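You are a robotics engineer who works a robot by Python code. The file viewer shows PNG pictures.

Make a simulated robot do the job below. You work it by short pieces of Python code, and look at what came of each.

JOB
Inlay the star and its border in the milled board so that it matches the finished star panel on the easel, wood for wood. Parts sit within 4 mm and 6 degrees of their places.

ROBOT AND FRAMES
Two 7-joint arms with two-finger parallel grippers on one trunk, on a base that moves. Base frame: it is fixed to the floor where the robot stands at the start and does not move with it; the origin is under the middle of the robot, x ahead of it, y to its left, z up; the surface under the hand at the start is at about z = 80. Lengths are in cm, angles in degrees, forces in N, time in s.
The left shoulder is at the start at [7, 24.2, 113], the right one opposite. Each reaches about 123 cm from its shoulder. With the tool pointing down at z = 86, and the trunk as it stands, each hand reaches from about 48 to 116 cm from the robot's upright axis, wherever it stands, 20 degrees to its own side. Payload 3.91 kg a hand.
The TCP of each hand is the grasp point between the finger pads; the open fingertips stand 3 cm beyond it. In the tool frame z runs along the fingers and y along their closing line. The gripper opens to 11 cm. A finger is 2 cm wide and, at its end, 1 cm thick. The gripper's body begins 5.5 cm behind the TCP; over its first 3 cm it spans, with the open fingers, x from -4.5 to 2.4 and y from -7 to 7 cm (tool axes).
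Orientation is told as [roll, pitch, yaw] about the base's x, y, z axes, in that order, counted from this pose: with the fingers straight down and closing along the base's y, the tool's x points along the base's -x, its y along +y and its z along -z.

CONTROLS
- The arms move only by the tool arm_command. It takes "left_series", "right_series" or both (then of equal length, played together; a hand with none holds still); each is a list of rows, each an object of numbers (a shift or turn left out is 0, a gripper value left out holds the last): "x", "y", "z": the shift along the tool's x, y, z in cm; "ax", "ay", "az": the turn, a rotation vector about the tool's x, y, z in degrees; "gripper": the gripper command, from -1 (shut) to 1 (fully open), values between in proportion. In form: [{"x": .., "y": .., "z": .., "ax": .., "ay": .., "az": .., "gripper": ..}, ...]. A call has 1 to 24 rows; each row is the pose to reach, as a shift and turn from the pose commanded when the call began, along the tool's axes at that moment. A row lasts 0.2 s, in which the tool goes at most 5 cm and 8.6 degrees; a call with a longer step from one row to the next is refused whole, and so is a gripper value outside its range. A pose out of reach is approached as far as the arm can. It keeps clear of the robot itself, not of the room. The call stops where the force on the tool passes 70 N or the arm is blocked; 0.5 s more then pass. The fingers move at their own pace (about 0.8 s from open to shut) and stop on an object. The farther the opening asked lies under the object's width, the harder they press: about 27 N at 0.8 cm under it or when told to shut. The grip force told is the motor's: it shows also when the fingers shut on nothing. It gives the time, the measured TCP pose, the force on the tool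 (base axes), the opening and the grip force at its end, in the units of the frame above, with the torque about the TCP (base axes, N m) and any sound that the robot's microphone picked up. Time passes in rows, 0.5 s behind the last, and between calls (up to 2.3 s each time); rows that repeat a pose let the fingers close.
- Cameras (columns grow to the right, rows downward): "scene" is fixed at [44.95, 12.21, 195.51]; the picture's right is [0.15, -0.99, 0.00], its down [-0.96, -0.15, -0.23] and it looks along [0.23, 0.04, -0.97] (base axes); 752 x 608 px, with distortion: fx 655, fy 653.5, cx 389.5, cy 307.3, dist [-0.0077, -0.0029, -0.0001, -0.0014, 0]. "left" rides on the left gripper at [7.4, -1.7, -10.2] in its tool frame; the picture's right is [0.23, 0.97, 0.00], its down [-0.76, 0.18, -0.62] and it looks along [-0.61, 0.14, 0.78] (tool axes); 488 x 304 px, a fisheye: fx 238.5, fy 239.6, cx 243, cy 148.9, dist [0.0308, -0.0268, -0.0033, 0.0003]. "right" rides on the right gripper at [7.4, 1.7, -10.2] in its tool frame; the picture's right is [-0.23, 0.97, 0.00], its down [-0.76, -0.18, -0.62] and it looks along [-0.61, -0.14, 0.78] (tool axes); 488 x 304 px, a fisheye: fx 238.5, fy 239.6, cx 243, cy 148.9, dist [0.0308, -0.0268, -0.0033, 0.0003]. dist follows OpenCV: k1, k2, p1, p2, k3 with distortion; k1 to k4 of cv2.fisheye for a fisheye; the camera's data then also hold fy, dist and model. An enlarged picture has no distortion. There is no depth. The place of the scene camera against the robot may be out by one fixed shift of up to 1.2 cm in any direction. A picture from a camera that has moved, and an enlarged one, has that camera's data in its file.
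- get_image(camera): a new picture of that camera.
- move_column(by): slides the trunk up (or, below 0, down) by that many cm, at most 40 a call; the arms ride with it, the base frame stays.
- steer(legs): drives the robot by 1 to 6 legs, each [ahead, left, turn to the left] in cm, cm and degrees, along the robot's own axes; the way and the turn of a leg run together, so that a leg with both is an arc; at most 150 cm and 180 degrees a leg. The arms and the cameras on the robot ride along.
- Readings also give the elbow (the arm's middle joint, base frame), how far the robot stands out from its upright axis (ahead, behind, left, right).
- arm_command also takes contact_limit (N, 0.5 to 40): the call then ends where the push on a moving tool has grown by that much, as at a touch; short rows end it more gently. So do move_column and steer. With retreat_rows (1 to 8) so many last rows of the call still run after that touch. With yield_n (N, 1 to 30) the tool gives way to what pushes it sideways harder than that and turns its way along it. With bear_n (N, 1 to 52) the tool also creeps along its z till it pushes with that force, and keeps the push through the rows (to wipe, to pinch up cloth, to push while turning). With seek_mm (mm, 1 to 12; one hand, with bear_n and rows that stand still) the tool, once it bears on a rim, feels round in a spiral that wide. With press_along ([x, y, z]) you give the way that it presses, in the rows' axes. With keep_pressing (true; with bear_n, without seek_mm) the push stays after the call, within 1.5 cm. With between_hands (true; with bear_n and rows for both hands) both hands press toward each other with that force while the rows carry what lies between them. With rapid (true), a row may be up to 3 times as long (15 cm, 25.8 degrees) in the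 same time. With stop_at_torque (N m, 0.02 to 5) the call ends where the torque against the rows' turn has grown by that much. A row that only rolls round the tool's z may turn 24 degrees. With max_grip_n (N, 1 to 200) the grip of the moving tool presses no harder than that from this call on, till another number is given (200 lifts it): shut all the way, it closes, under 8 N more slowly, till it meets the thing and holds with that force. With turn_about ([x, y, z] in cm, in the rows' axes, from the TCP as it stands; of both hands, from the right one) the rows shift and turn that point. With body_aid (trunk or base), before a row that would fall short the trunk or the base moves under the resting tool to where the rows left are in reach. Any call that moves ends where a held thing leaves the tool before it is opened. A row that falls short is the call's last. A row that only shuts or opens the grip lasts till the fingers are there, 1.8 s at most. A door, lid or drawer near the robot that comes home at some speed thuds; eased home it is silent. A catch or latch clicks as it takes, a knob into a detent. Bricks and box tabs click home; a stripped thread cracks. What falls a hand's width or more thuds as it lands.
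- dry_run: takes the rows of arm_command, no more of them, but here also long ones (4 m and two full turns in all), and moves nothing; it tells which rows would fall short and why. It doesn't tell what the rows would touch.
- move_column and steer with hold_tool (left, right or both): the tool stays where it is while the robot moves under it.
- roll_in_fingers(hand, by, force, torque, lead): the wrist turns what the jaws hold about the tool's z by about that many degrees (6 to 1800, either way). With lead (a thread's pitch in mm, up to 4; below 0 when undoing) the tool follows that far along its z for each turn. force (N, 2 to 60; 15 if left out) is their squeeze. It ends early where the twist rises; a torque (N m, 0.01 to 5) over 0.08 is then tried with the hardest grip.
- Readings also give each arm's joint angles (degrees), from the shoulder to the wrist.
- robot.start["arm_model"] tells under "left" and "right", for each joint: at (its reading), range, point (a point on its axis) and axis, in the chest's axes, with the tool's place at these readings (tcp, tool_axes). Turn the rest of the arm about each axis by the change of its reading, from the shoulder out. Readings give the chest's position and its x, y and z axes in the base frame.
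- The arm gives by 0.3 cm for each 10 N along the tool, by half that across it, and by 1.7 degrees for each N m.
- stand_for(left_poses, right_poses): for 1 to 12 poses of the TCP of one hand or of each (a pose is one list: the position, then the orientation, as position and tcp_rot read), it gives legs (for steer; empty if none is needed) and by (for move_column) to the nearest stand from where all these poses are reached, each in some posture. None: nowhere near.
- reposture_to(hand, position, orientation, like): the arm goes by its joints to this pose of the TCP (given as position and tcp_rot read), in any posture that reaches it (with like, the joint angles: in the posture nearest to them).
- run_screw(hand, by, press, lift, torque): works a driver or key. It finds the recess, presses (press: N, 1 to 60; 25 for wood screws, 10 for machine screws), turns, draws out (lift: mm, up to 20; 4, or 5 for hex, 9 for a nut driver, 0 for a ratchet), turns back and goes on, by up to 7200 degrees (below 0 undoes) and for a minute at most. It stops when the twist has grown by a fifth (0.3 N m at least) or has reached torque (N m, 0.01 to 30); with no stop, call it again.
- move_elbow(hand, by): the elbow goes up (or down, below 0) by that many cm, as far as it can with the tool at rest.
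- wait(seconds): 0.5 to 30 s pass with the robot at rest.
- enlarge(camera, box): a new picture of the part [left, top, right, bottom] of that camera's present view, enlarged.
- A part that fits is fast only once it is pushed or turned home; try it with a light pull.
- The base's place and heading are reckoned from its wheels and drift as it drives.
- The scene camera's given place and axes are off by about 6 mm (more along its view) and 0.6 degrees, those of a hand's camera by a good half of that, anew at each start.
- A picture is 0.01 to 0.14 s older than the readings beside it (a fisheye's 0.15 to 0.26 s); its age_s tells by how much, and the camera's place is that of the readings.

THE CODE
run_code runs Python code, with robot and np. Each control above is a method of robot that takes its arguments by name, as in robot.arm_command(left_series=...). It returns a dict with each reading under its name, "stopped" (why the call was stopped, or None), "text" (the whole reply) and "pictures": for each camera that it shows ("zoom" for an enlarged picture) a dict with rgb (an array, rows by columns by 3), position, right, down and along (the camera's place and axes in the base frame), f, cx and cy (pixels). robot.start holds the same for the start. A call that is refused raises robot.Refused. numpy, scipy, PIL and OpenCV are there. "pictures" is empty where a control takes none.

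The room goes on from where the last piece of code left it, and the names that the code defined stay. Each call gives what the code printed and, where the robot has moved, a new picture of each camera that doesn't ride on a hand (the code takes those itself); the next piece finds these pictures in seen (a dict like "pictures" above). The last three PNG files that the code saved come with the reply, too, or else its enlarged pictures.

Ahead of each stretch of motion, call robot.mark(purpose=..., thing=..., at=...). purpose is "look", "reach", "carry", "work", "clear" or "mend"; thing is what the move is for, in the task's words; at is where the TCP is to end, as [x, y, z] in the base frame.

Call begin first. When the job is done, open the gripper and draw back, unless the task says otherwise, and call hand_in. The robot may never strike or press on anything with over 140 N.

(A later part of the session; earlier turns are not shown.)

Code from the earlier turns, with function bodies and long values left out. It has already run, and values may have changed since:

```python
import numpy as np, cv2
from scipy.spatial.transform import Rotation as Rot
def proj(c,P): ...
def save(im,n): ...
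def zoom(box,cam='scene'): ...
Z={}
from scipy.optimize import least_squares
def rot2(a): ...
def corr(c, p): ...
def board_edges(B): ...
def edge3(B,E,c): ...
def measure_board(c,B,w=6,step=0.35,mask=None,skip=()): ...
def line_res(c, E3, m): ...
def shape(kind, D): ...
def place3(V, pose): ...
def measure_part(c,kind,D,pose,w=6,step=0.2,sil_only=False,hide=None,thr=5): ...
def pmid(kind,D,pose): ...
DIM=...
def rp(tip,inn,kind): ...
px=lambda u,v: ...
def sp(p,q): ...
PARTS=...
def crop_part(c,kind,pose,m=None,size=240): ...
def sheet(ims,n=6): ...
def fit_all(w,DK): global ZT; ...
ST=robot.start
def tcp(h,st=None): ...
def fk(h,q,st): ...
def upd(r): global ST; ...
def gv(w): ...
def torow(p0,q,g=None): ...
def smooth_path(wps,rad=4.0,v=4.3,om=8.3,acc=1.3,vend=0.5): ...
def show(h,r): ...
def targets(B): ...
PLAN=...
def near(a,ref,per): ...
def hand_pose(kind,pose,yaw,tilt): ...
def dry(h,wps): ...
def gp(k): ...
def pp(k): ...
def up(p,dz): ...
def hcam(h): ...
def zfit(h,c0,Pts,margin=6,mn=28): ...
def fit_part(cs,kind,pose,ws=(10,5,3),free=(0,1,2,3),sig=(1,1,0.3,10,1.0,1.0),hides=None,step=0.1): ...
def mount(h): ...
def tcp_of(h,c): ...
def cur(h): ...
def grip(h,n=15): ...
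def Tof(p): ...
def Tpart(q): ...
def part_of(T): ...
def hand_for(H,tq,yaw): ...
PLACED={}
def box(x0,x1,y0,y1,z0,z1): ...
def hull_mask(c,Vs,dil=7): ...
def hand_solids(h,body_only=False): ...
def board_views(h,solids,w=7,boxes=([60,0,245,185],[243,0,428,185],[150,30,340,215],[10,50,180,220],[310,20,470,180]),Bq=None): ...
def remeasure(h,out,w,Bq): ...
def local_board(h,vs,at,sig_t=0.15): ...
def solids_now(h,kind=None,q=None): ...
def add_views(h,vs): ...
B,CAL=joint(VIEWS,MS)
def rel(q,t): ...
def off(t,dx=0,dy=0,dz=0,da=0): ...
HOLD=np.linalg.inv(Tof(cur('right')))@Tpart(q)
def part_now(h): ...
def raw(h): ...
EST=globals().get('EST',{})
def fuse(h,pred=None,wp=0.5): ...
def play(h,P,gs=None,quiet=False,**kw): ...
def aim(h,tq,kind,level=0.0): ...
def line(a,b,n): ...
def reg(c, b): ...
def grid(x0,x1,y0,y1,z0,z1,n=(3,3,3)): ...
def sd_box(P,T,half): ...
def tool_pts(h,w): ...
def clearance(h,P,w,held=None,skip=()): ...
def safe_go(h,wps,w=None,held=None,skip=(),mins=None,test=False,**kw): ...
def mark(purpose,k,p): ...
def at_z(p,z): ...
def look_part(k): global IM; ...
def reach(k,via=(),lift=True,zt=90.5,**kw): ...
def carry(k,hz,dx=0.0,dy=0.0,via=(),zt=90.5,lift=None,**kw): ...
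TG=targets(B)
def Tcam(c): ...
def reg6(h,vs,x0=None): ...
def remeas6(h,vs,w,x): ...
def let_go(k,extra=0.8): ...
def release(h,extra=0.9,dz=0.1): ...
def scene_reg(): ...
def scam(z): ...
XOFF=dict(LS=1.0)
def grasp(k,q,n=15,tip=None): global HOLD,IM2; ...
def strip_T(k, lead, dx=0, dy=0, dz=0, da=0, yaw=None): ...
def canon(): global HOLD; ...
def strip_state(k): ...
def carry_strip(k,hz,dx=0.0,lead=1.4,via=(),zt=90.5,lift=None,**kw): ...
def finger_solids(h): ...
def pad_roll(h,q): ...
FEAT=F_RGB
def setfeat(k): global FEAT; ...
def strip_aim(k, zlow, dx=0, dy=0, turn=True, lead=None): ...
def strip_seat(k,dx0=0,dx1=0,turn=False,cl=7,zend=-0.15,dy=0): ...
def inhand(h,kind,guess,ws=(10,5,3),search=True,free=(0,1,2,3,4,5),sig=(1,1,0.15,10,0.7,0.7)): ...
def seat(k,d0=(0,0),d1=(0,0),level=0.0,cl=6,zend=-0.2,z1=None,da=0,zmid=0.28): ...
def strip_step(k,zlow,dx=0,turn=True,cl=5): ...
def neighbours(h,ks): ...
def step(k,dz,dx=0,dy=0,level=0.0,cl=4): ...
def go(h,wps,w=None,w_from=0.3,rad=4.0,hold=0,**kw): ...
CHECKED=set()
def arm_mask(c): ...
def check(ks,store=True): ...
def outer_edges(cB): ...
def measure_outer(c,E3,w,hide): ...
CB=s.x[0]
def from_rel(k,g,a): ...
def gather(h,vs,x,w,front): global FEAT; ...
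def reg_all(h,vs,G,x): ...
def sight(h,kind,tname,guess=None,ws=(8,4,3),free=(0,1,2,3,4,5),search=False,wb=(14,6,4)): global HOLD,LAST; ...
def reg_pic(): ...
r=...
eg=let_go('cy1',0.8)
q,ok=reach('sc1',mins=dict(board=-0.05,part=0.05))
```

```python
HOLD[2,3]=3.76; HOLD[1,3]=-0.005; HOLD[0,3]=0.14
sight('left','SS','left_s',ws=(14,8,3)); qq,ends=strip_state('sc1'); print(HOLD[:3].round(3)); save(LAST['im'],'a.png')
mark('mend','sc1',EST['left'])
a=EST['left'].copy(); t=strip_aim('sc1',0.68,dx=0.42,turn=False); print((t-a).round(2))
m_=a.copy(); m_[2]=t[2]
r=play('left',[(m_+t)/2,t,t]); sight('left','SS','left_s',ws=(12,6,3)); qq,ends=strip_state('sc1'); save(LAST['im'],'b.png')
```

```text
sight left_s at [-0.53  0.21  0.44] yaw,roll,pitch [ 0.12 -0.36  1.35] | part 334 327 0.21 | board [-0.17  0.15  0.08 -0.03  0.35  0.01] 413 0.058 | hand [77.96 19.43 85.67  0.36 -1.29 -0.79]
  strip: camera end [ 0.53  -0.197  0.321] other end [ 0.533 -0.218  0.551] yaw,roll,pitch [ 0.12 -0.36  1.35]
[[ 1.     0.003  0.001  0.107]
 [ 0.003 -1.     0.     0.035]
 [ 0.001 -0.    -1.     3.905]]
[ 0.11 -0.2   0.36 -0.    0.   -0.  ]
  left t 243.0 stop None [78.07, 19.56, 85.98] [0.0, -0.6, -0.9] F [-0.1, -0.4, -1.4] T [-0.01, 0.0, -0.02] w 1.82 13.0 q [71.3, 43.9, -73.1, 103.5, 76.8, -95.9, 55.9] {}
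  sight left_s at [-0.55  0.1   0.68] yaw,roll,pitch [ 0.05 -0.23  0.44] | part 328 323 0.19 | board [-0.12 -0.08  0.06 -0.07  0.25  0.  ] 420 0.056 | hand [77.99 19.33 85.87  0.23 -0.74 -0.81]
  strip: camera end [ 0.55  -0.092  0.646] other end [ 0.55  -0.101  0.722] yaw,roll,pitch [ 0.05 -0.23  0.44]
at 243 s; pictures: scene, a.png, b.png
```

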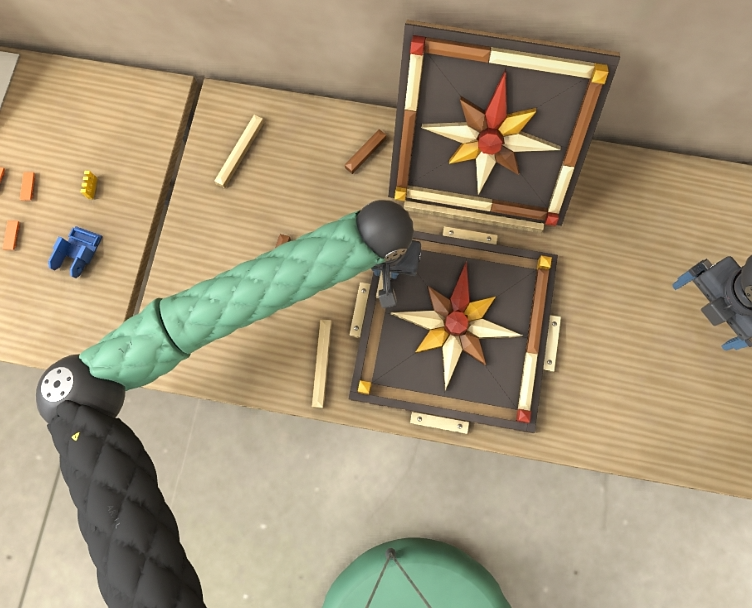

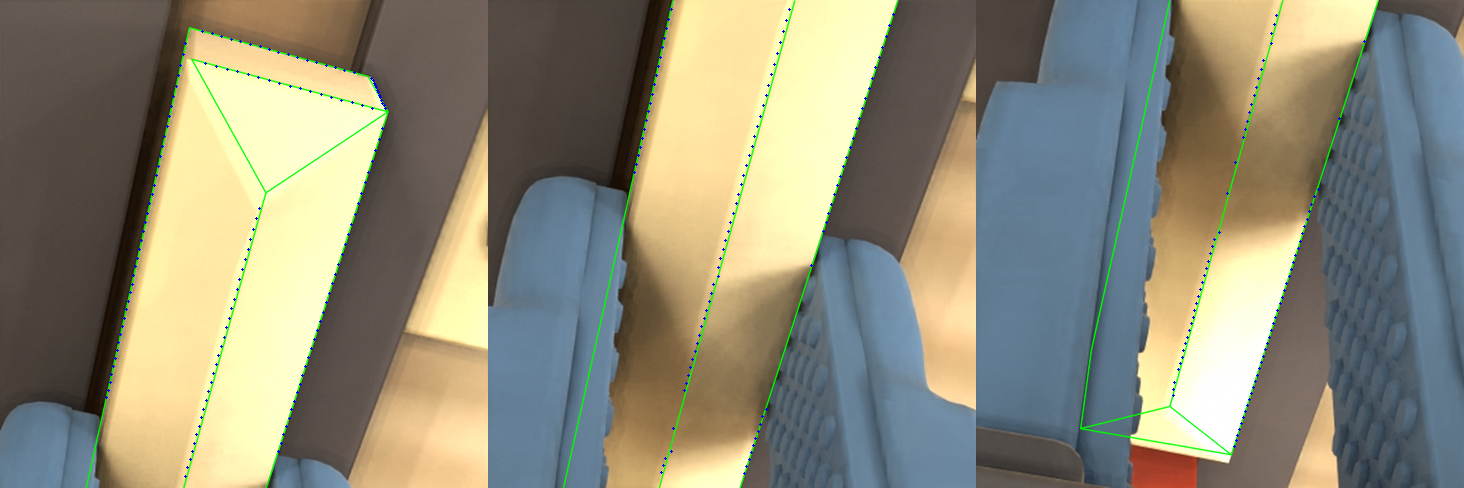

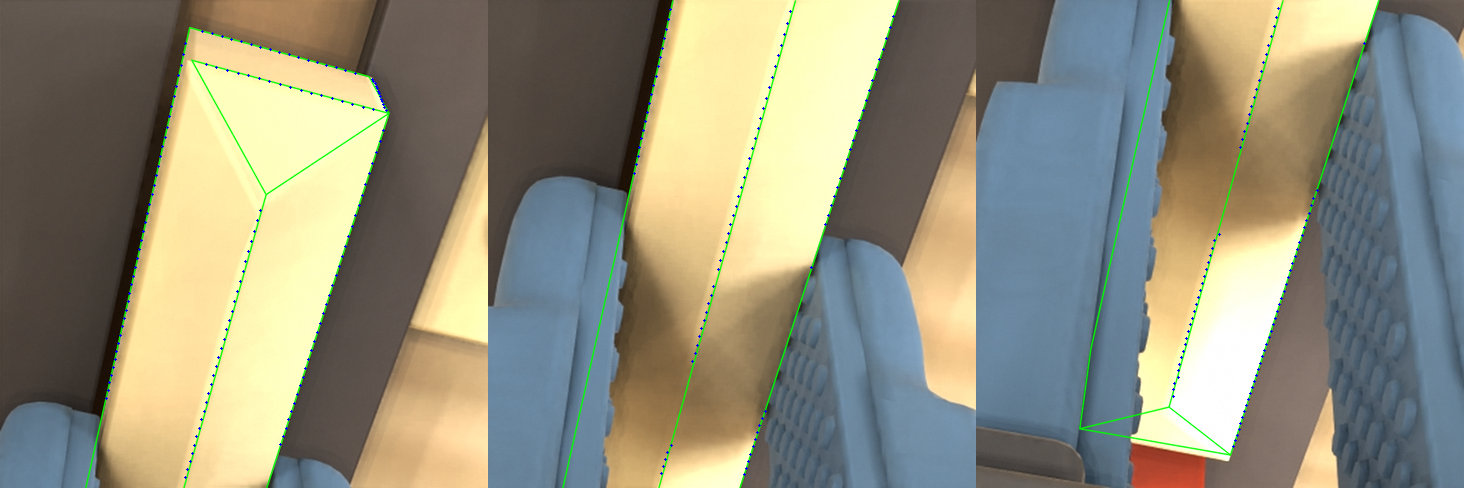

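```python
_inhand2=inhand
def inhand(h,kind,guess,**kw):
    q,info,z,im=_inhand2(h,kind,guess,**kw)
    if kind in('LS','SS') and h=='left' and ST[h+'_gripper_force']>3:
        T=Tof(cur(h)); H=np.linalg.inv(T)@Tpart(q); s=np.sign(H[0,0]); y=H[1,3]; a=H[1,0]*s
        da=0.7*(0.0015-a); H[:3,:3]=Rot.from_rotvec([0,0,da]).as_matrix()@H[:3,:3]; H[1,3]=0.3*y+0.7*0.005
        H[2,3]-=0.7*(y-0.005)*3.8; info['pad']=(round(y,3),round(a,4)); print('  pad offset',info['pad'],'depth',H[2,3].round(2))
        q=part_of(T@H)
    return q,info,z,im
r=upd(robot.wait(seconds=0.5)); sight('left','SS','left_s',ws=(12,6,3)); qq,ends=strip_state('sc1')
mark('carry','sc1',pp('sc1'))
qq,ends=strip_seat('sc1',0.45,0.0); save(LAST['im'],'a.png')
```

```text
pad offset (np.float64(0.03), np.float64(0.0033)) depth 3.8
  sight left_s at [-0.5   0.03  0.77] yaw,roll,pitch [ 0.14 -0.26  0.39] | part 329 322 0.18 | board [-0.19 -0.05  0.08 -0.06  0.28  0.01] 423 0.056 | hand [78.03 19.28 85.89  0.26 -0.75 -0.81]
  strip: camera end [ 0.503 -0.019  0.733] other end [ 0.503 -0.042  0.801] yaw,roll,pitch [ 0.14 -0.26  0.39]
  strip: camera end [ 0.503 -0.019  0.733] other end [ 0.503 -0.042  0.801] yaw,roll,pitch [ 0.14 -0.26  0.39]
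  seat [ 0.05 -0.02  0.    0.    0.   -0.  ]
  left t 246.1 stop None [78.51, 19.4, 85.29] [0.0, -0.4, -1.0] F [-1.0, 1.7, 3.0] T [0.04, -0.09, -0.03] w 1.82 12.9 q [71.0, 43.4, -73.3, 102.4, 76.6, -95.7, 55.2] {}
  pad offset (np.float64(0.041), np.float64(0.0015)) depth 3.82
  sight left_s at [ 0.07 -0.02  0.03] yaw,roll,pitch [ 0.05 -0.11  0.01] | part 333 330 0.18 | board [ 0.07 -0.08  0.2   0.13  0.21 -0.19] 383 0.038 | hand [78.63 19.22 85.17  0.11 -0.23 -0.93]
  strip: camera end [-0.069  0.028  0.028] other end [-0.069  0.02   0.03 ] yaw,roll,pitch [ 0.05 -0.11  0.01]
at 246 s; pictures: scene, a.png
```

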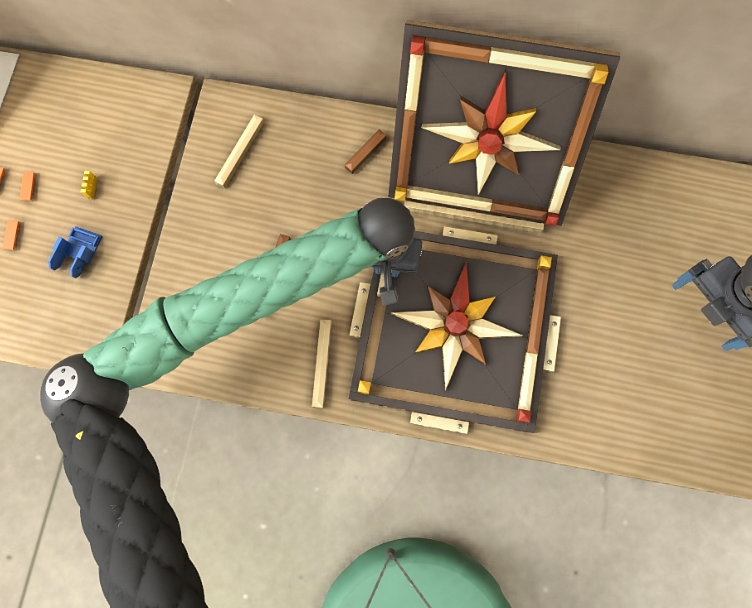

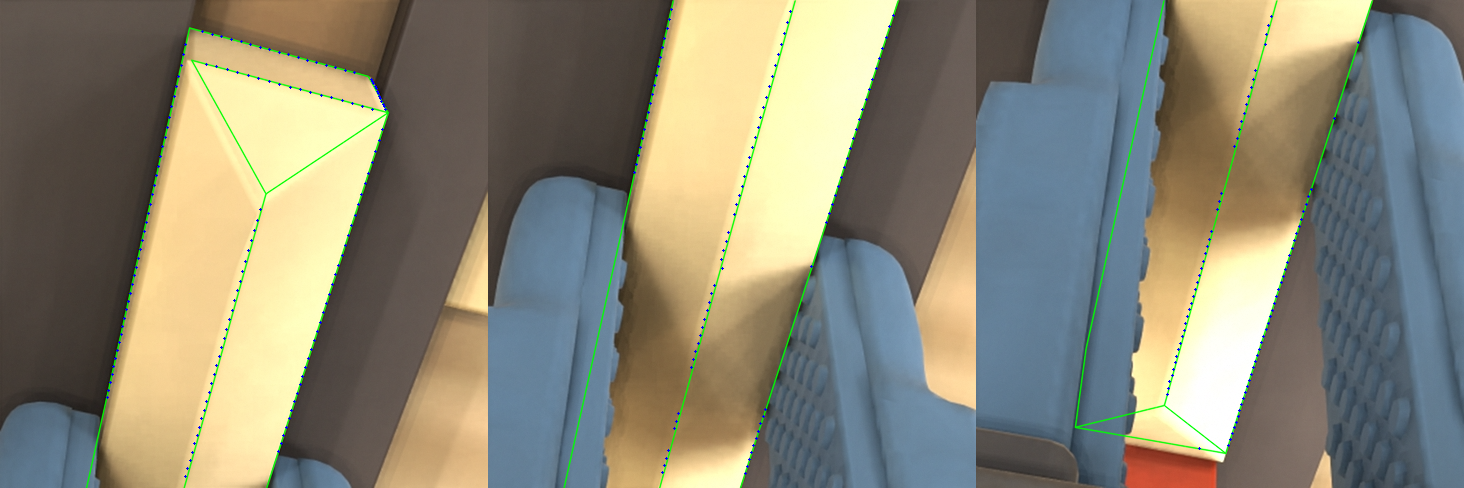

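```python
eg=let_go('sc1',0.7); assert eg[2]<0.25
setfeat('lb1'); q,ok=reach('lb1',mins=dict(board=-0.05,part=0.05)); save(IM,'a.png'); assert ok and np.linalg.norm(q[:2]-PARTS['lb1'][1][:2])<0.7
XS=scene_reg(); PLACED['sc1']=off(TG['left_s'],dx=0.05); save(check(['sc1','cy1','cr1']),'c.png')
grasp('lb1',q)
carry_strip('lb1',2.35,dx=-0.8,lead=1.3,zt=91.5); save(LAST['im'],'b.png'); print(HOLD[:3].round(3))
```

```text
left t 247.0 stop None [78.48, 19.4, 85.27] [0.1, -0.2, -0.5] F [0.1, 0.7, 0.2] T [-0.03, -0.03, 0.01] w 2.55 0.2 q [70.9, 43.4, -73.2, 102.4, 76.6, -95.8, 55.7] {}
  sight left_s at [ 0.34  0.01 -0.05] yaw,roll,pitch [-0.07  0.25  0.9 ] | part 433 428 0.13 | board [-0.12 -0.03  0.38  0.03  0.15 -0.01] 377 0.041 | hand [78.63 19.2  84.96  0.25 -0.23 -0.49]
  rows 10 clear ({'easel': 9.8, 'wall': 28.4, 'part': 0.3, 'board': 0.1, 'hand': 40.0}, 'sc1') ({'easel': 13.7, 'wall': 30.0, 'part': 2.3, 'board': 6.1, 'hand': 47.8}, 'lb1')
  left t 250.1 stop None [74.63, 40.37, 86.94] [-0.1, 0.2, -6.4] F [0.8, -0.5, 0.1] T [-0.02, 0.01, -0.02] w 4.26 0.0 q [68.3, 62.0, -69.4, 105.5, 80.6, -93.5, 34.9] {}
  look lb1 was [74.62 40.   80.25 -6.31] now [74.89 39.74 79.8  -6.4 ] 421 365 0.27
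scene reg [ 0.05 -0.09  0.19 -0.01 -0.06 -0.  ] 684 0.08
sc1 left_s [ 0.02 -0.02] 0.12 296 0.08
cy1 NL [-0.08 -0.06] 0.05 100 0.1
cr1 FL [ 0.01 -0.11] 0.06 106 0.06
  grasp [73.9  39.86 83.76  0.    0.   -6.4 ] from [74.57 40.   86.96 -0.24  0.01 -6.52]
  left t 251.0 stop None [73.93, 40.0, 83.86] [-0.1, 0.2, -6.4] F [0.1, -0.3, 0.0] T [-0.01, 0.02, -0.02] w 4.26 0.1 q [67.1, 62.5, -71.3, 106.1, 79.5, -90.8, 35.3] {}
  left t 252.6 stop None [73.93, 39.99, 83.88] [0.0, 0.1, -6.5] F [0.0, -0.9, 1.8] T [0.0, -0.01, -0.05] w 1.85 13.2 q [67.1, 62.5, -71.3, 106.1, 79.2, -90.9, 35.4] {}
  pad offset (np.float64(0.008), np.float64(-0.0023)) depth 3.72
  held [74.45 39.76 80.02 -6.45 -0.    0.  ] 211 189 0.21 grip pt in tool [-0.6   0.01  3.72] cur [73.86 39.82 83.75  0.03  0.02 -6.43]
  target [65.89 19.5  85.03  0.03 -1.28 -1.04]
  rows 11 clear ({'easel': 17.9, 'wall': 29.7, 'part': 3.8, 'board': 12.7, 'hand': 55.5}, 'sb2') ({'easel': 15.1, 'wall': 31.6, 'part': 0.7, 'board': 1.7, 'hand': 41.5}, 'sc1')
  left t 256.2 stop None [66.06, 19.64, 87.34] [-0.1, -1.0, -1.1] F [1.1, -0.1, -1.4] T [-0.03, -0.02, 0.02] w 1.81 13.0 q [68.7, 50.7, -71.8, 120.4, 77.9, -97.1, 65.5] {}
  pad offset (np.float64(0.001), np.float64(-0.0025)) depth 3.61
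  sight left_l at [ 1.1  -0.02  2.35] yaw,roll,pitch [-0.07  0.05  1.2 ] | part 282 280 0.09 | board [-0.03  0.07  0.14 -0.05  0.13 -0.05] 348 0.075 | hand [66.2  19.48 87.28 -0.05 -1.07 -1.12]
  strip: camera end [-1.098  0.014  2.192] other end [-1.095  0.034  2.515] yaw,roll,pitch [-0.07  0.05  1.2 ]
[[ 1.     0.     0.002 -0.591]
 [ 0.    -1.    -0.     0.004]
 [ 0.002  0.    -1.     3.615]]
at 256 s; pictures: scene, a.png, c.png, b.png
```

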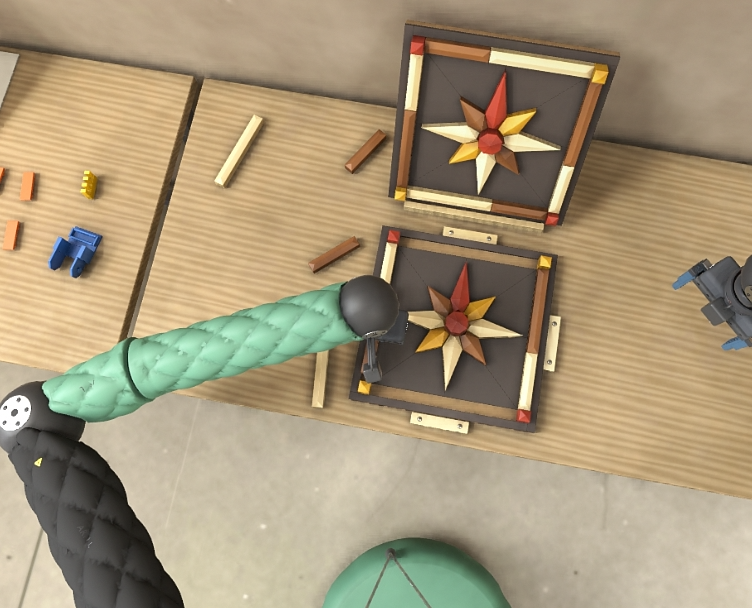

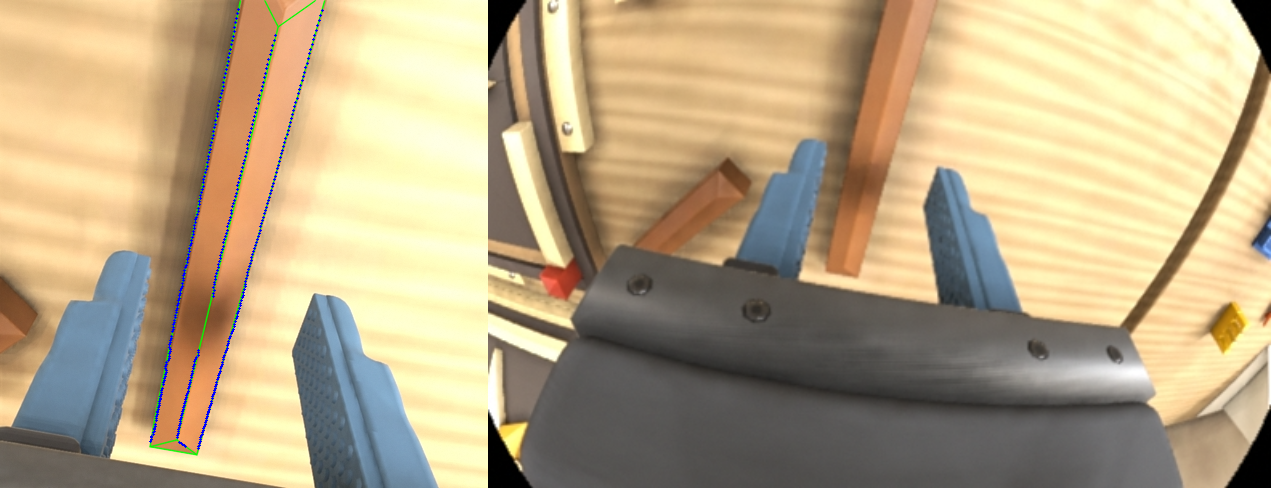

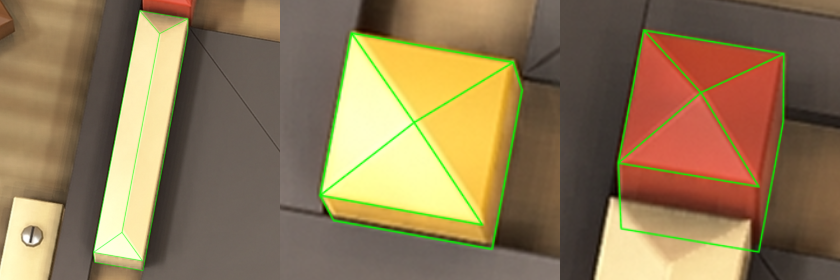

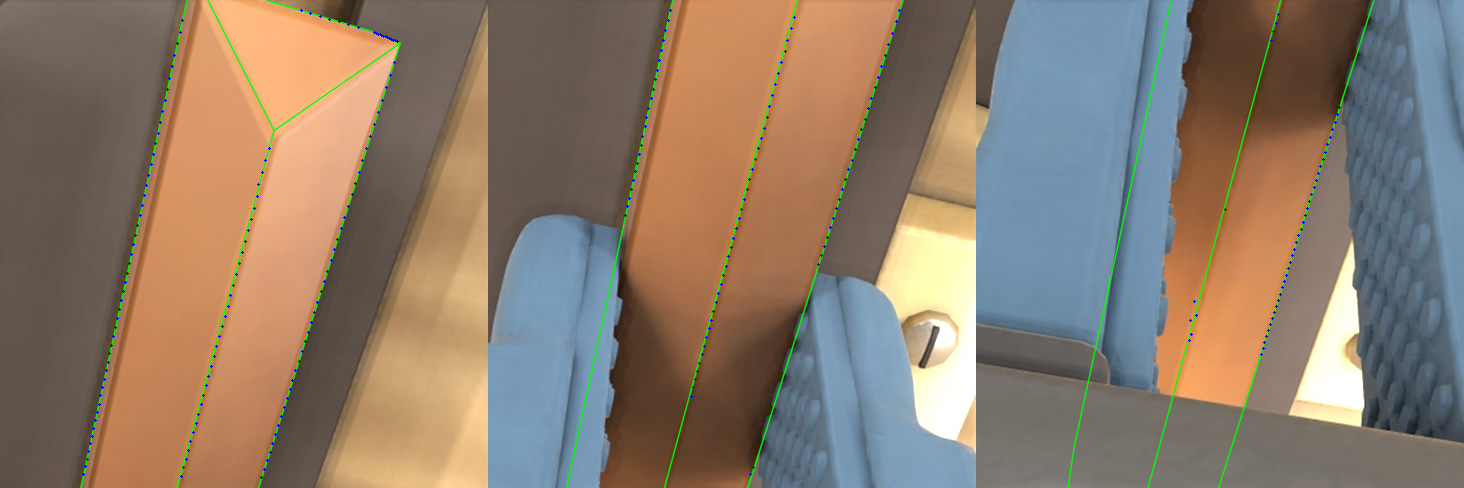

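```python
save(reg_pic(),'c.png')
def strip_step(k,zlow,dx=0,turn=True,cl=5):
    h=PLAN[k][0]; a=EST[h].copy(); t=strip_aim(k,zlow,dx=dx,turn=turn); print('  step',(t-a).round(2))
    n=max(2,int(np.ceil(abs(t[2]-a[2])/0.35))+1); P=np.array([t]*n); P[:,2]=a[2]+(np.arange(n)+0.3)/(n-0.7)*(t[2]-a[2]); P=list(P)
    if np.linalg.norm((t-a)[:2])>0.5: m=a+0.75*(t-a); m[2]=a[2]-0.03; P=[m]+P
    r=play(h,P+[t]*3,contact_limit=cl); sight(h,PARTS[k][0],PLAN[k][1],ws=(8,4)); return strip_state(k)
qq,ends=strip_step('lb1',0.78,dx=0.02,turn=False); assert not ST['stopped']
if abs(ends[0][1])<0.17 and abs(ends[0][1]-ends[1][1])<0.12: qq,ends=strip_seat('lb1',0.02,0.02)
save(LAST['im'],'a.png')
```

```text
step [-1.12  0.03 -1.41 -0.    0.    0.  ]
  left t 258.4 stop None [64.77, 19.8, 86.03] [-0.1, -1.0, -1.1] F [-1.3, 1.0, -0.3] T [0.02, -0.02, -0.04] w 1.81 13.0 q [68.5, 51.5, -73.3, 121.7, 77.2, -95.8, 66.4] {}
  pad offset (np.float64(-0.003), np.float64(-0.0015)) depth 3.62
  sight left_l at [-0.12 -0.02  0.93] yaw,roll,pitch [-0.12 -0.07  1.26] | part 280 280 0.1 | board [-0.1  -0.07  0.16  0.04  0.15  0.03] 278 0.067 | hand [65.03 19.49 85.86  0.07 -1.05 -1.15]
  strip: camera end [0.123 0.007 0.758] other end [0.127 0.04  1.095] yaw,roll,pitch [-0.12 -0.07  1.26]
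  strip: camera end [0.123 0.007 0.758] other end [0.127 0.04  1.095] yaw,roll,pitch [-0.12 -0.07  1.26]
  seat [ 0.1   0.01  0.   -0.    0.    0.  ]
  left t 260.6 stop None [65.09, 19.65, 85.17] [0.2, 0.1, -1.0] F [0.1, 0.2, 3.6] T [0.01, 0.03, 0.04] w 1.81 13.1 q [68.0, 51.1, -73.6, 120.9, 77.2, -96.0, 66.0] {}
  pad offset (np.float64(0.043), np.float64(-0.0022)) depth 3.71
  sight left_l at [ 0.04  0.01 -0.03] yaw,roll,pitch [-0.1  -0.37  0.15] | part 288 288 0.05 | board [-0.09  0.04  0.19 -0.11  0.11  0.07] 236 0.086 | hand [65.2  19.49 85.01  0.37 -0.11 -1.14]
  strip: camera end [-0.036 -0.023 -0.046] other end [-0.036  0.002 -0.006] yaw,roll,pitch [-0.1  -0.37  0.15]
at 261 s; pictures: scene, c.png, a.png
```

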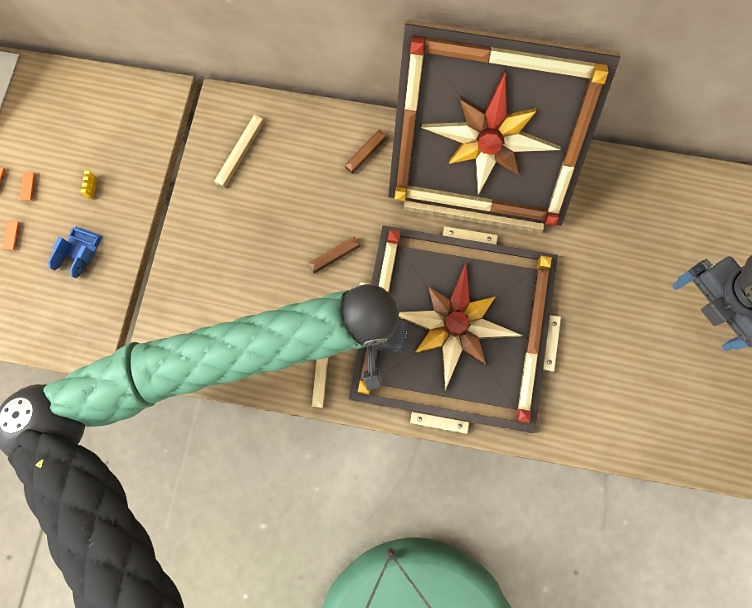

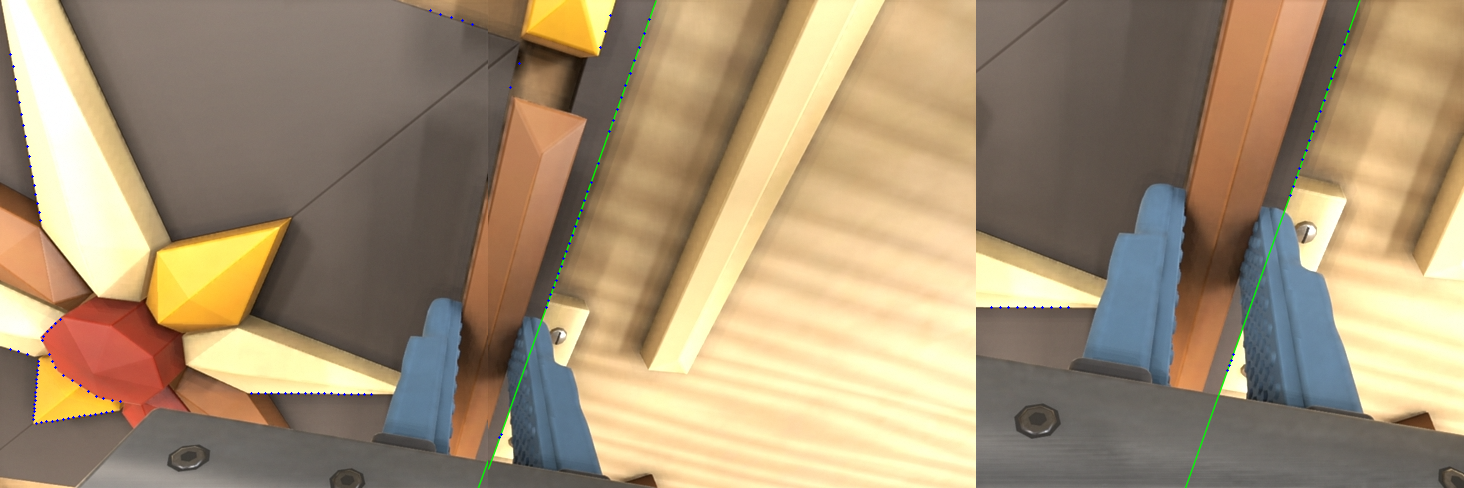

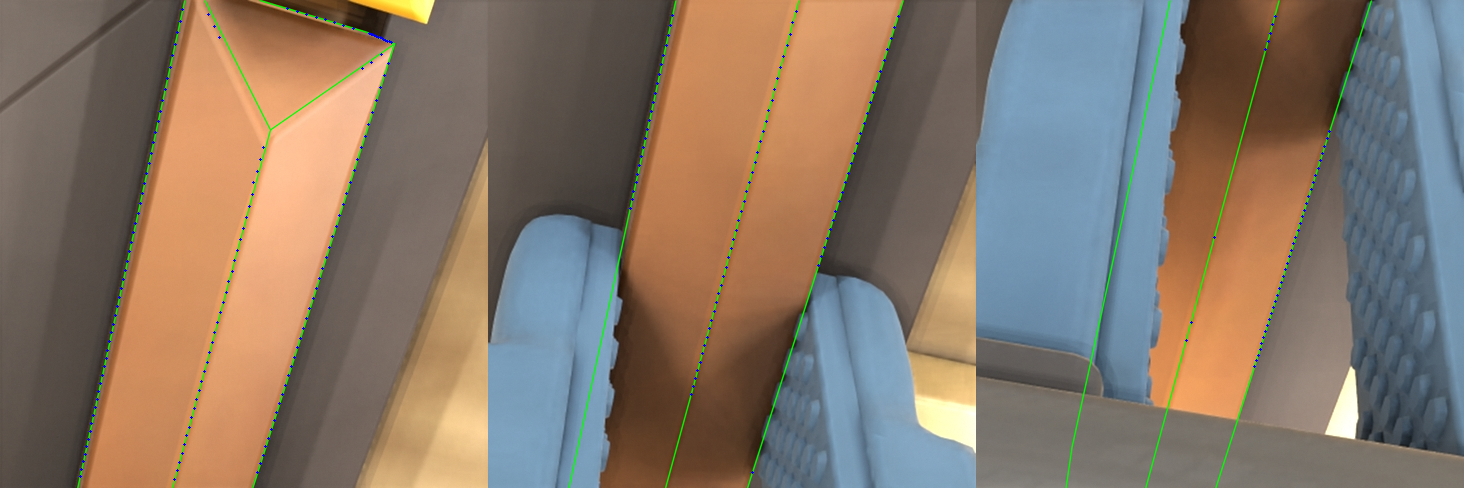

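```python
def let_go(k,extra=0.8):
    h=PLAN[k][0]; mark('clear',k,up(EST[h],5)); PLACED[k]=LAST['qq'][:4].copy(); PLACED[k][2]=TG[PLAN[k][1]][2]
    assert LAST['eg'][2]<0.25
    return release(h,extra,0.1)
_g=gather
import inspect
def gather(h,vs,x,w,front):
    global FEAT
    F=FEAT; out=[]; E3o=outer_edges(CB)
    for v in vs:
        c=corr(corr(v[0],CAL[h]),x); m=measure_board(c,B,w,step=0.3); m=m[v[1][m[:,2].astype(int),m[:,1].astype(int)]==0]; v[2]=m
        E3=edge3(B,board_edges(B),c)[0]; L=[(E3[m[:,0].astype(int)],m[:,1:])]
        m=measure_outer(c,E3o,w,v[1]); L.append((E3o[m[:,0].astype(int)],m[:,1:]))
        hm=hull_mask(c,front,11)
        for k in CHECKED:
            kind=PARTS[k][0]; V,_,n=shape(kind,DIM); V=place3(V,PLACED[k]); uv=proj(c,V)
            if (((V-c['position'])@c['along'])<1).any():
                if kind not in('LS','SS') or (((V-c['position'])@c['along'])<1).all(): continue
            elif uv[:,0].max()<0 or uv[:,1].max()<0 or uv[:,0].min()>488 or uv[:,1].min()>488: continue
            setfeat(k); m=measure_part(c,kind,DIM,PLACED[k],w=min(w,8),step=0.3 if kind!='C' else 0.15,sil_only=True,hide=hm,thr=10); m=m[(m[:,0]>=n)&(m[:,1]>=n)]
            if kind in('LR','SR'): m=m[((m[:,0]==8)|(m[:,1]==8))&(m[:,1]<10)]
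            L.append((np.stack([V[m[:,0].astype(int)],V[m[:,1].astype(int)]],1),m[:,3:]))
        out.append((np.concatenate([a for a,b in L]),np.concatenate([b for a,b in L])))
    FEAT=F; return out
let_go('lb1',0.7); XOFF['LS']=1.15
setfeat('lc2'); q,ok=reach('lc2',mins=dict(board=-0.05,part=0.05),zt=90); save(IM,'a.png'); assert ok and np.linalg.norm(q[:2]-PARTS['lc2'][1][:2])<0.7
XS=scene_reg(); save(check(['lb1','sc1','cy1']),'c.png')
grasp('lc2',q)
carry_strip('lc2',1.4,dx=-1.0,lead=1.3,zt=91.5); save(LAST['im'],'b.png'); print(HOLD[:3].round(3))
```

```text
left t 261.6 stop None [65.05, 19.65, 85.15] [0.3, 0.1, -1.0] F [-0.9, -0.7, 0.2] T [-0.01, -0.04, 0.03] w 2.5 0.1 q [68.0, 51.1, -73.6, 120.9, 77.2, -96.1, 66.1] {}
  rows 7 clear ({'easel': 21.3, 'wall': 41.7, 'part': 0.3, 'board': 0.4, 'hand': 41.7}, 'lb1') ({'easel': 25.5, 'wall': 44.1, 'part': 2.3, 'board': 3.4, 'hand': 45.9}, 'lc2')
  left t 263.7 stop None [59.86, 28.31, 86.69] [-0.2, 0.4, 5.2] F [-0.1, 0.0, 1.0] T [-0.01, -0.01, 0.0] w 4.21 0.0 q [66.5, 63.0, -71.3, 127.5, 80.1, -94.2, 67.7] {}
  look lc2 was [60.11 28.04 80.25  5.31] now [60.86 28.07 80.14  5.28] 419 415 0.1
Traceback (most recent call last):
  File "code97", line 27, in <module>
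    setfeat('lc2'); q,ok=reach('lc2',mins=dict(board=-0.05,part=0.05),zt=90); save(IM,'a.png'); assert ok and np.linalg.norm(q[:2]-PARTS['lc2'][1][:2])<0.7
                                                                                                       ^^^^^^^^^^^^^^^^^^^^^^^^^^^^^^^^^^^^^^^^^^^^^^^^^^^^
AssertionError
at 264 s; pictures: scene, a.png
```

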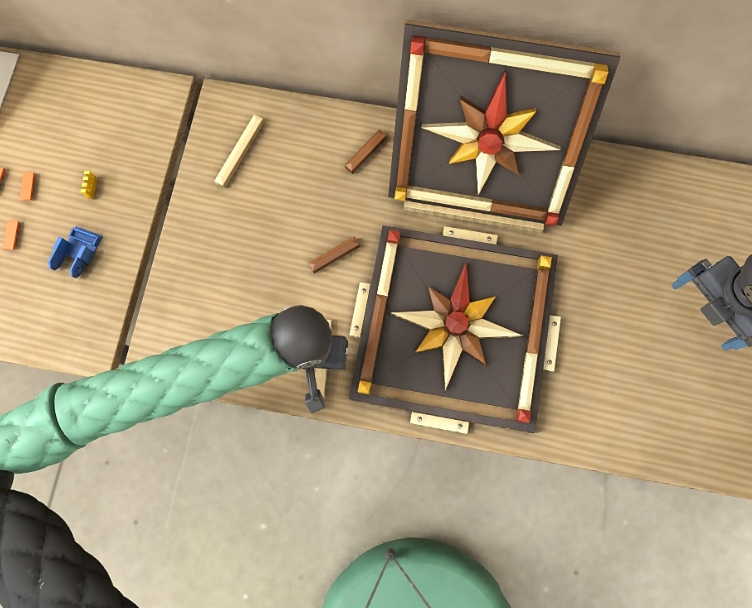

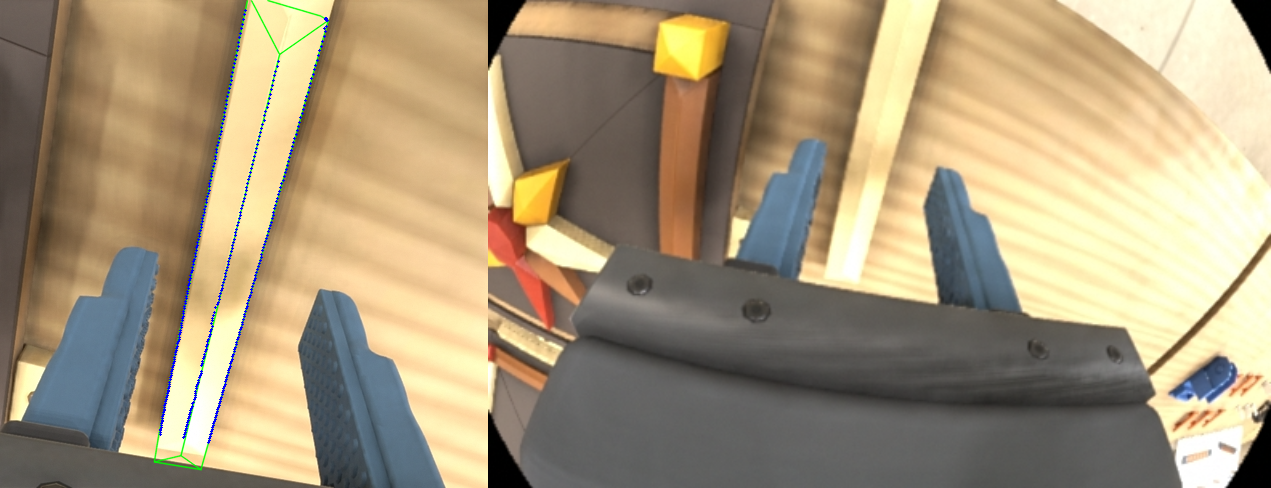

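```python
d=rot2(q[3])@[1,0]; q[:2]-=d*((q[:2]-(PARTS['lc2'][1][:2]+[-0.2,0]))@d); print(q.round(2))
XS=scene_reg(); save(check(['lb1','sc1','cy1']),'c.png')
grasp('lc2',q); save(IM2,'a.png')
carry_strip('lc2',1.4,dx=-1.0,lead=1.3,zt=91.5,test=True)
```

```text
[59.91 27.99 80.14  5.28  0.    0.  ]
scene reg [-0.14 -0.11  0.19  0.   -0.11 -0.01] 555 0.08
lb1 left_l [0.12 0.28] 0.05 406 0.06
sc1 left_s [0.03 0.27] 0.12 228 0.07
cy1 NL [-0.08  0.22] 0.29 109 0.05
  grasp [58.77 27.88 83.89  0.    0.    5.28] from [60.   28.2  86.66 -0.15  0.31  5.1 ]
  left t 264.6 stop None [58.7, 27.92, 83.95] [-0.1, 0.0, 5.7] F [0.3, -1.1, -0.2] T [0.0, -0.02, 0.02] w 4.21 0.1 q [64.1, 63.3, -72.4, 128.7, 77.0, -92.2, 69.0] {}
  left t 266.2 stop None [58.72, 27.88, 84.0] [-0.1, -0.1, 5.7] F [-0.2, -0.1, 1.8] T [-0.02, -0.03, 0.01] w 1.83 12.6 q [64.1, 63.3, -72.3, 128.7, 77.0, -92.3, 69.1] {}
  pad offset (np.float64(0.001), np.float64(0.002)) depth 3.76
  held [59.95 27.91 80.15  5.57 -0.    0.  ] 333 332 0.23 grip pt in tool [-1.27  0.    3.76] cur [58.68 27.79 83.9  -0.15 -0.22  5.66]
  target [ 56.88  11.3   85.05  -0.15  -1.52 -90.97]
  rows 17 clear ({'easel': 23.3, 'wall': 44.0, 'part': 3.7, 'board': 3.5, 'hand': 46.7}, 'cy1') ({'easel': 23.5, 'wall': 44.9, 'part': 0.8, 'board': 0.7, 'hand': 37.3}, 'rc1')
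at 266 s; pictures: scene, c.png, a.png
```

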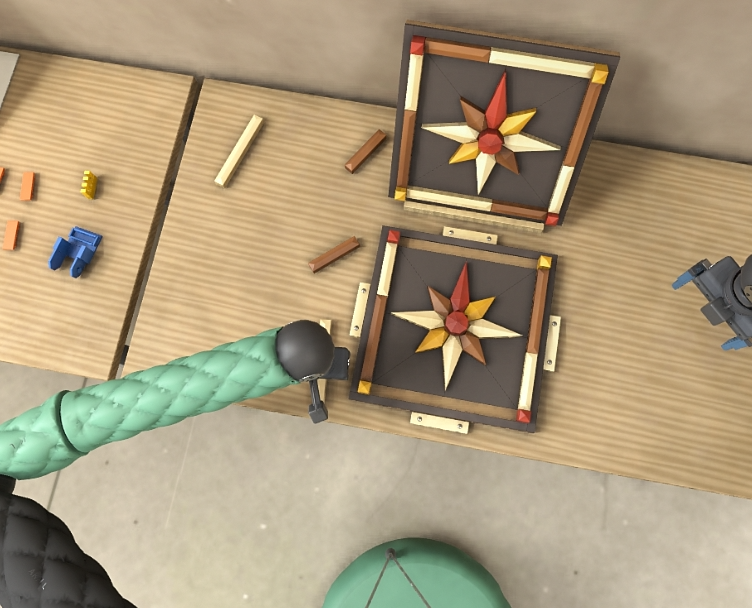

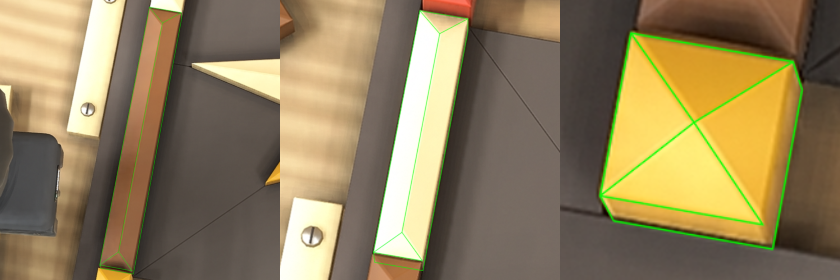

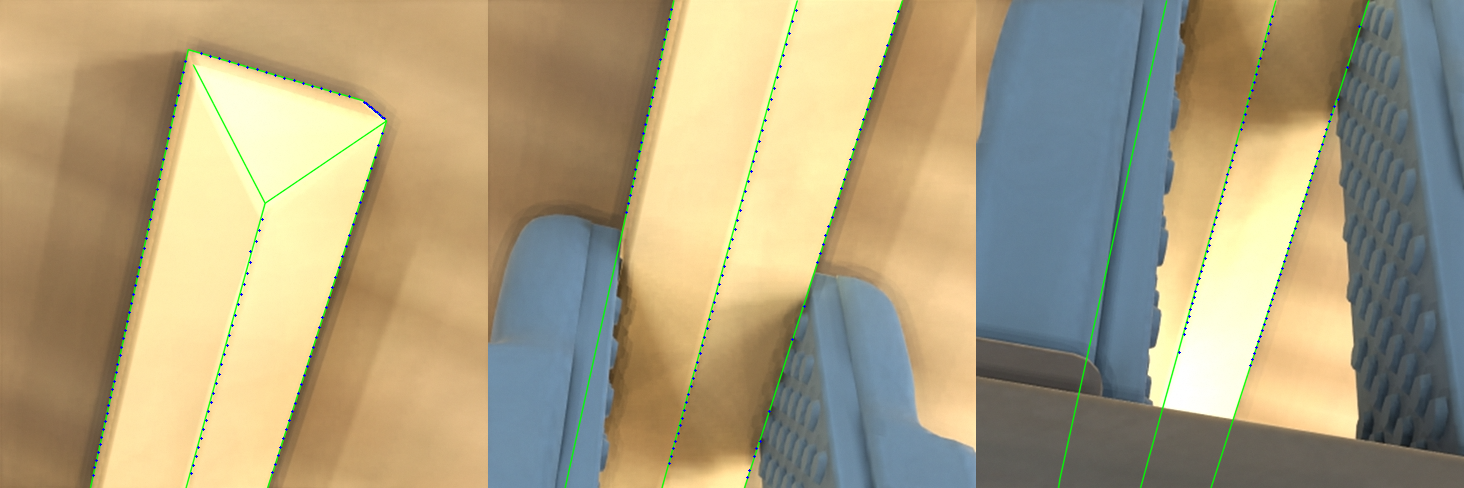

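```python
vs0=[[Z[k],np.zeros((605,752),np.uint8),None] for k in('b1','b2','b3','b4','bc')]; x=np.array([-0.04,-0.02,0.22,0.02,-0.02,0.])
for w in(5,3):
    vs0=remeas6('scene',vs0,w,x); cs=[corr(v[0],CAL['scene']) for v in vs0]; E3=edge3(B,board_edges(B),cs[0])[0]
    def f(x):
        r=np.concatenate([line_res(corr(c,x),E3,v[2])*3000 for c,v in zip(cs,vs0)]); return np.r_[np.sign(r)*np.sqrt(np.log1p(r**2)),x/np.array([.4,.4,.4,.1,.1,.3])]
    x=least_squares(f,x).x
XS=x; print(XS.round(3))
def board_shift():
    cs=[scam(zoom(bx)) for bx in([365,215,490,316],[445,225,570,326],[340,320,465,421],[435,340,560,441])]; E=outer_edges(CB); ms=[measure_outer(c,E,6,arm_mask(c)) for c in cs]
    s=least_squares(lambda d:np.concatenate([line_res(c,E+[d[0],d[1],0],m)*c['f'] for c,m in zip(cs,ms) if len(m)]),[0,0],loss='cauchy',f_scale=0.4); print('board shift',s.x.round(3),len(s.fun))
board_shift()
for k in('lb1','sc1','cy1'): PLACED[k][1]-=0.28
check(['lb1','sc1','cy1','cr1','cr2','cy2','rc1']); setfeat('lc2')
carry_strip('lc2',1.4,dx=-1.0,lead=1.3,zt=91.5); save(LAST['im'],'b.png'); save(reg_pic(),'c.png'); print(HOLD[:3].round(3))
```

```text
[-0.023 -0.01   0.218  0.027 -0.028  0.003]
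board shift [0.001 0.001] 307
lb1 left_l [ 0.12 -0.01] 0.02 403 0.06
sc1 left_s [ 0.03 -0.02] 0.09 215 0.06
cy1 NL [-0.08 -0.06] 0.35 120 0.08
cr1 FL [ 0.   -0.12] 0.17 80 0.07
cr2 NR [-0.08  0.03] -0.13 103 0.07
cy2 FR [ 0.01 -0.02] -0.22 108 0.04
rc1 S [0.06 0.04] -0.0 161 0.09
  target [ 56.88  11.3   85.05  -0.15  -1.52 -90.97]
  rows 17 clear ({'easel': 23.3, 'wall': 44.0, 'part': 3.9, 'board': 3.5, 'hand': 46.7}, 'cy1') ({'easel': 23.5, 'wall': 44.9, 'part': 0.8, 'board': 0.7, 'hand': 37.3}, 'rc1')
  left t 270.7 stop None [56.76, 11.32, 86.42] [-0.2, -1.3, -90.8] F [-0.1, 0.9, 0.4] T [-0.03, 0.0, 0.02] w 1.83 13.5 q [70.1, 45.8, -77.2, 130.0, 78.2, -96.0, -9.1] {}
  pad offset (np.float64(-0.002), np.float64(0.0017)) depth 3.77
  sight near_l at [-1.36  0.13  1.13] yaw,roll,pitch [-0.   -0.14  1.04] | part 340 338 0.19 | board [-0.04  0.01  0.24  0.04  0.22  0.22] 429 0.064 | hand [ 56.72  10.93  86.19   0.14  -1.31 -90.98]
  strip: camera end [-1.359  0.128  0.988] other end [-1.356  0.129  1.266] yaw,roll,pitch [-0.   -0.14  1.04]
[[ 1.     0.002 -0.005 -1.265]
 [ 0.002 -1.     0.     0.003]
 [-0.005 -0.    -1.     3.771]]
at 271 s; pictures: scene, b.png, c.png
```

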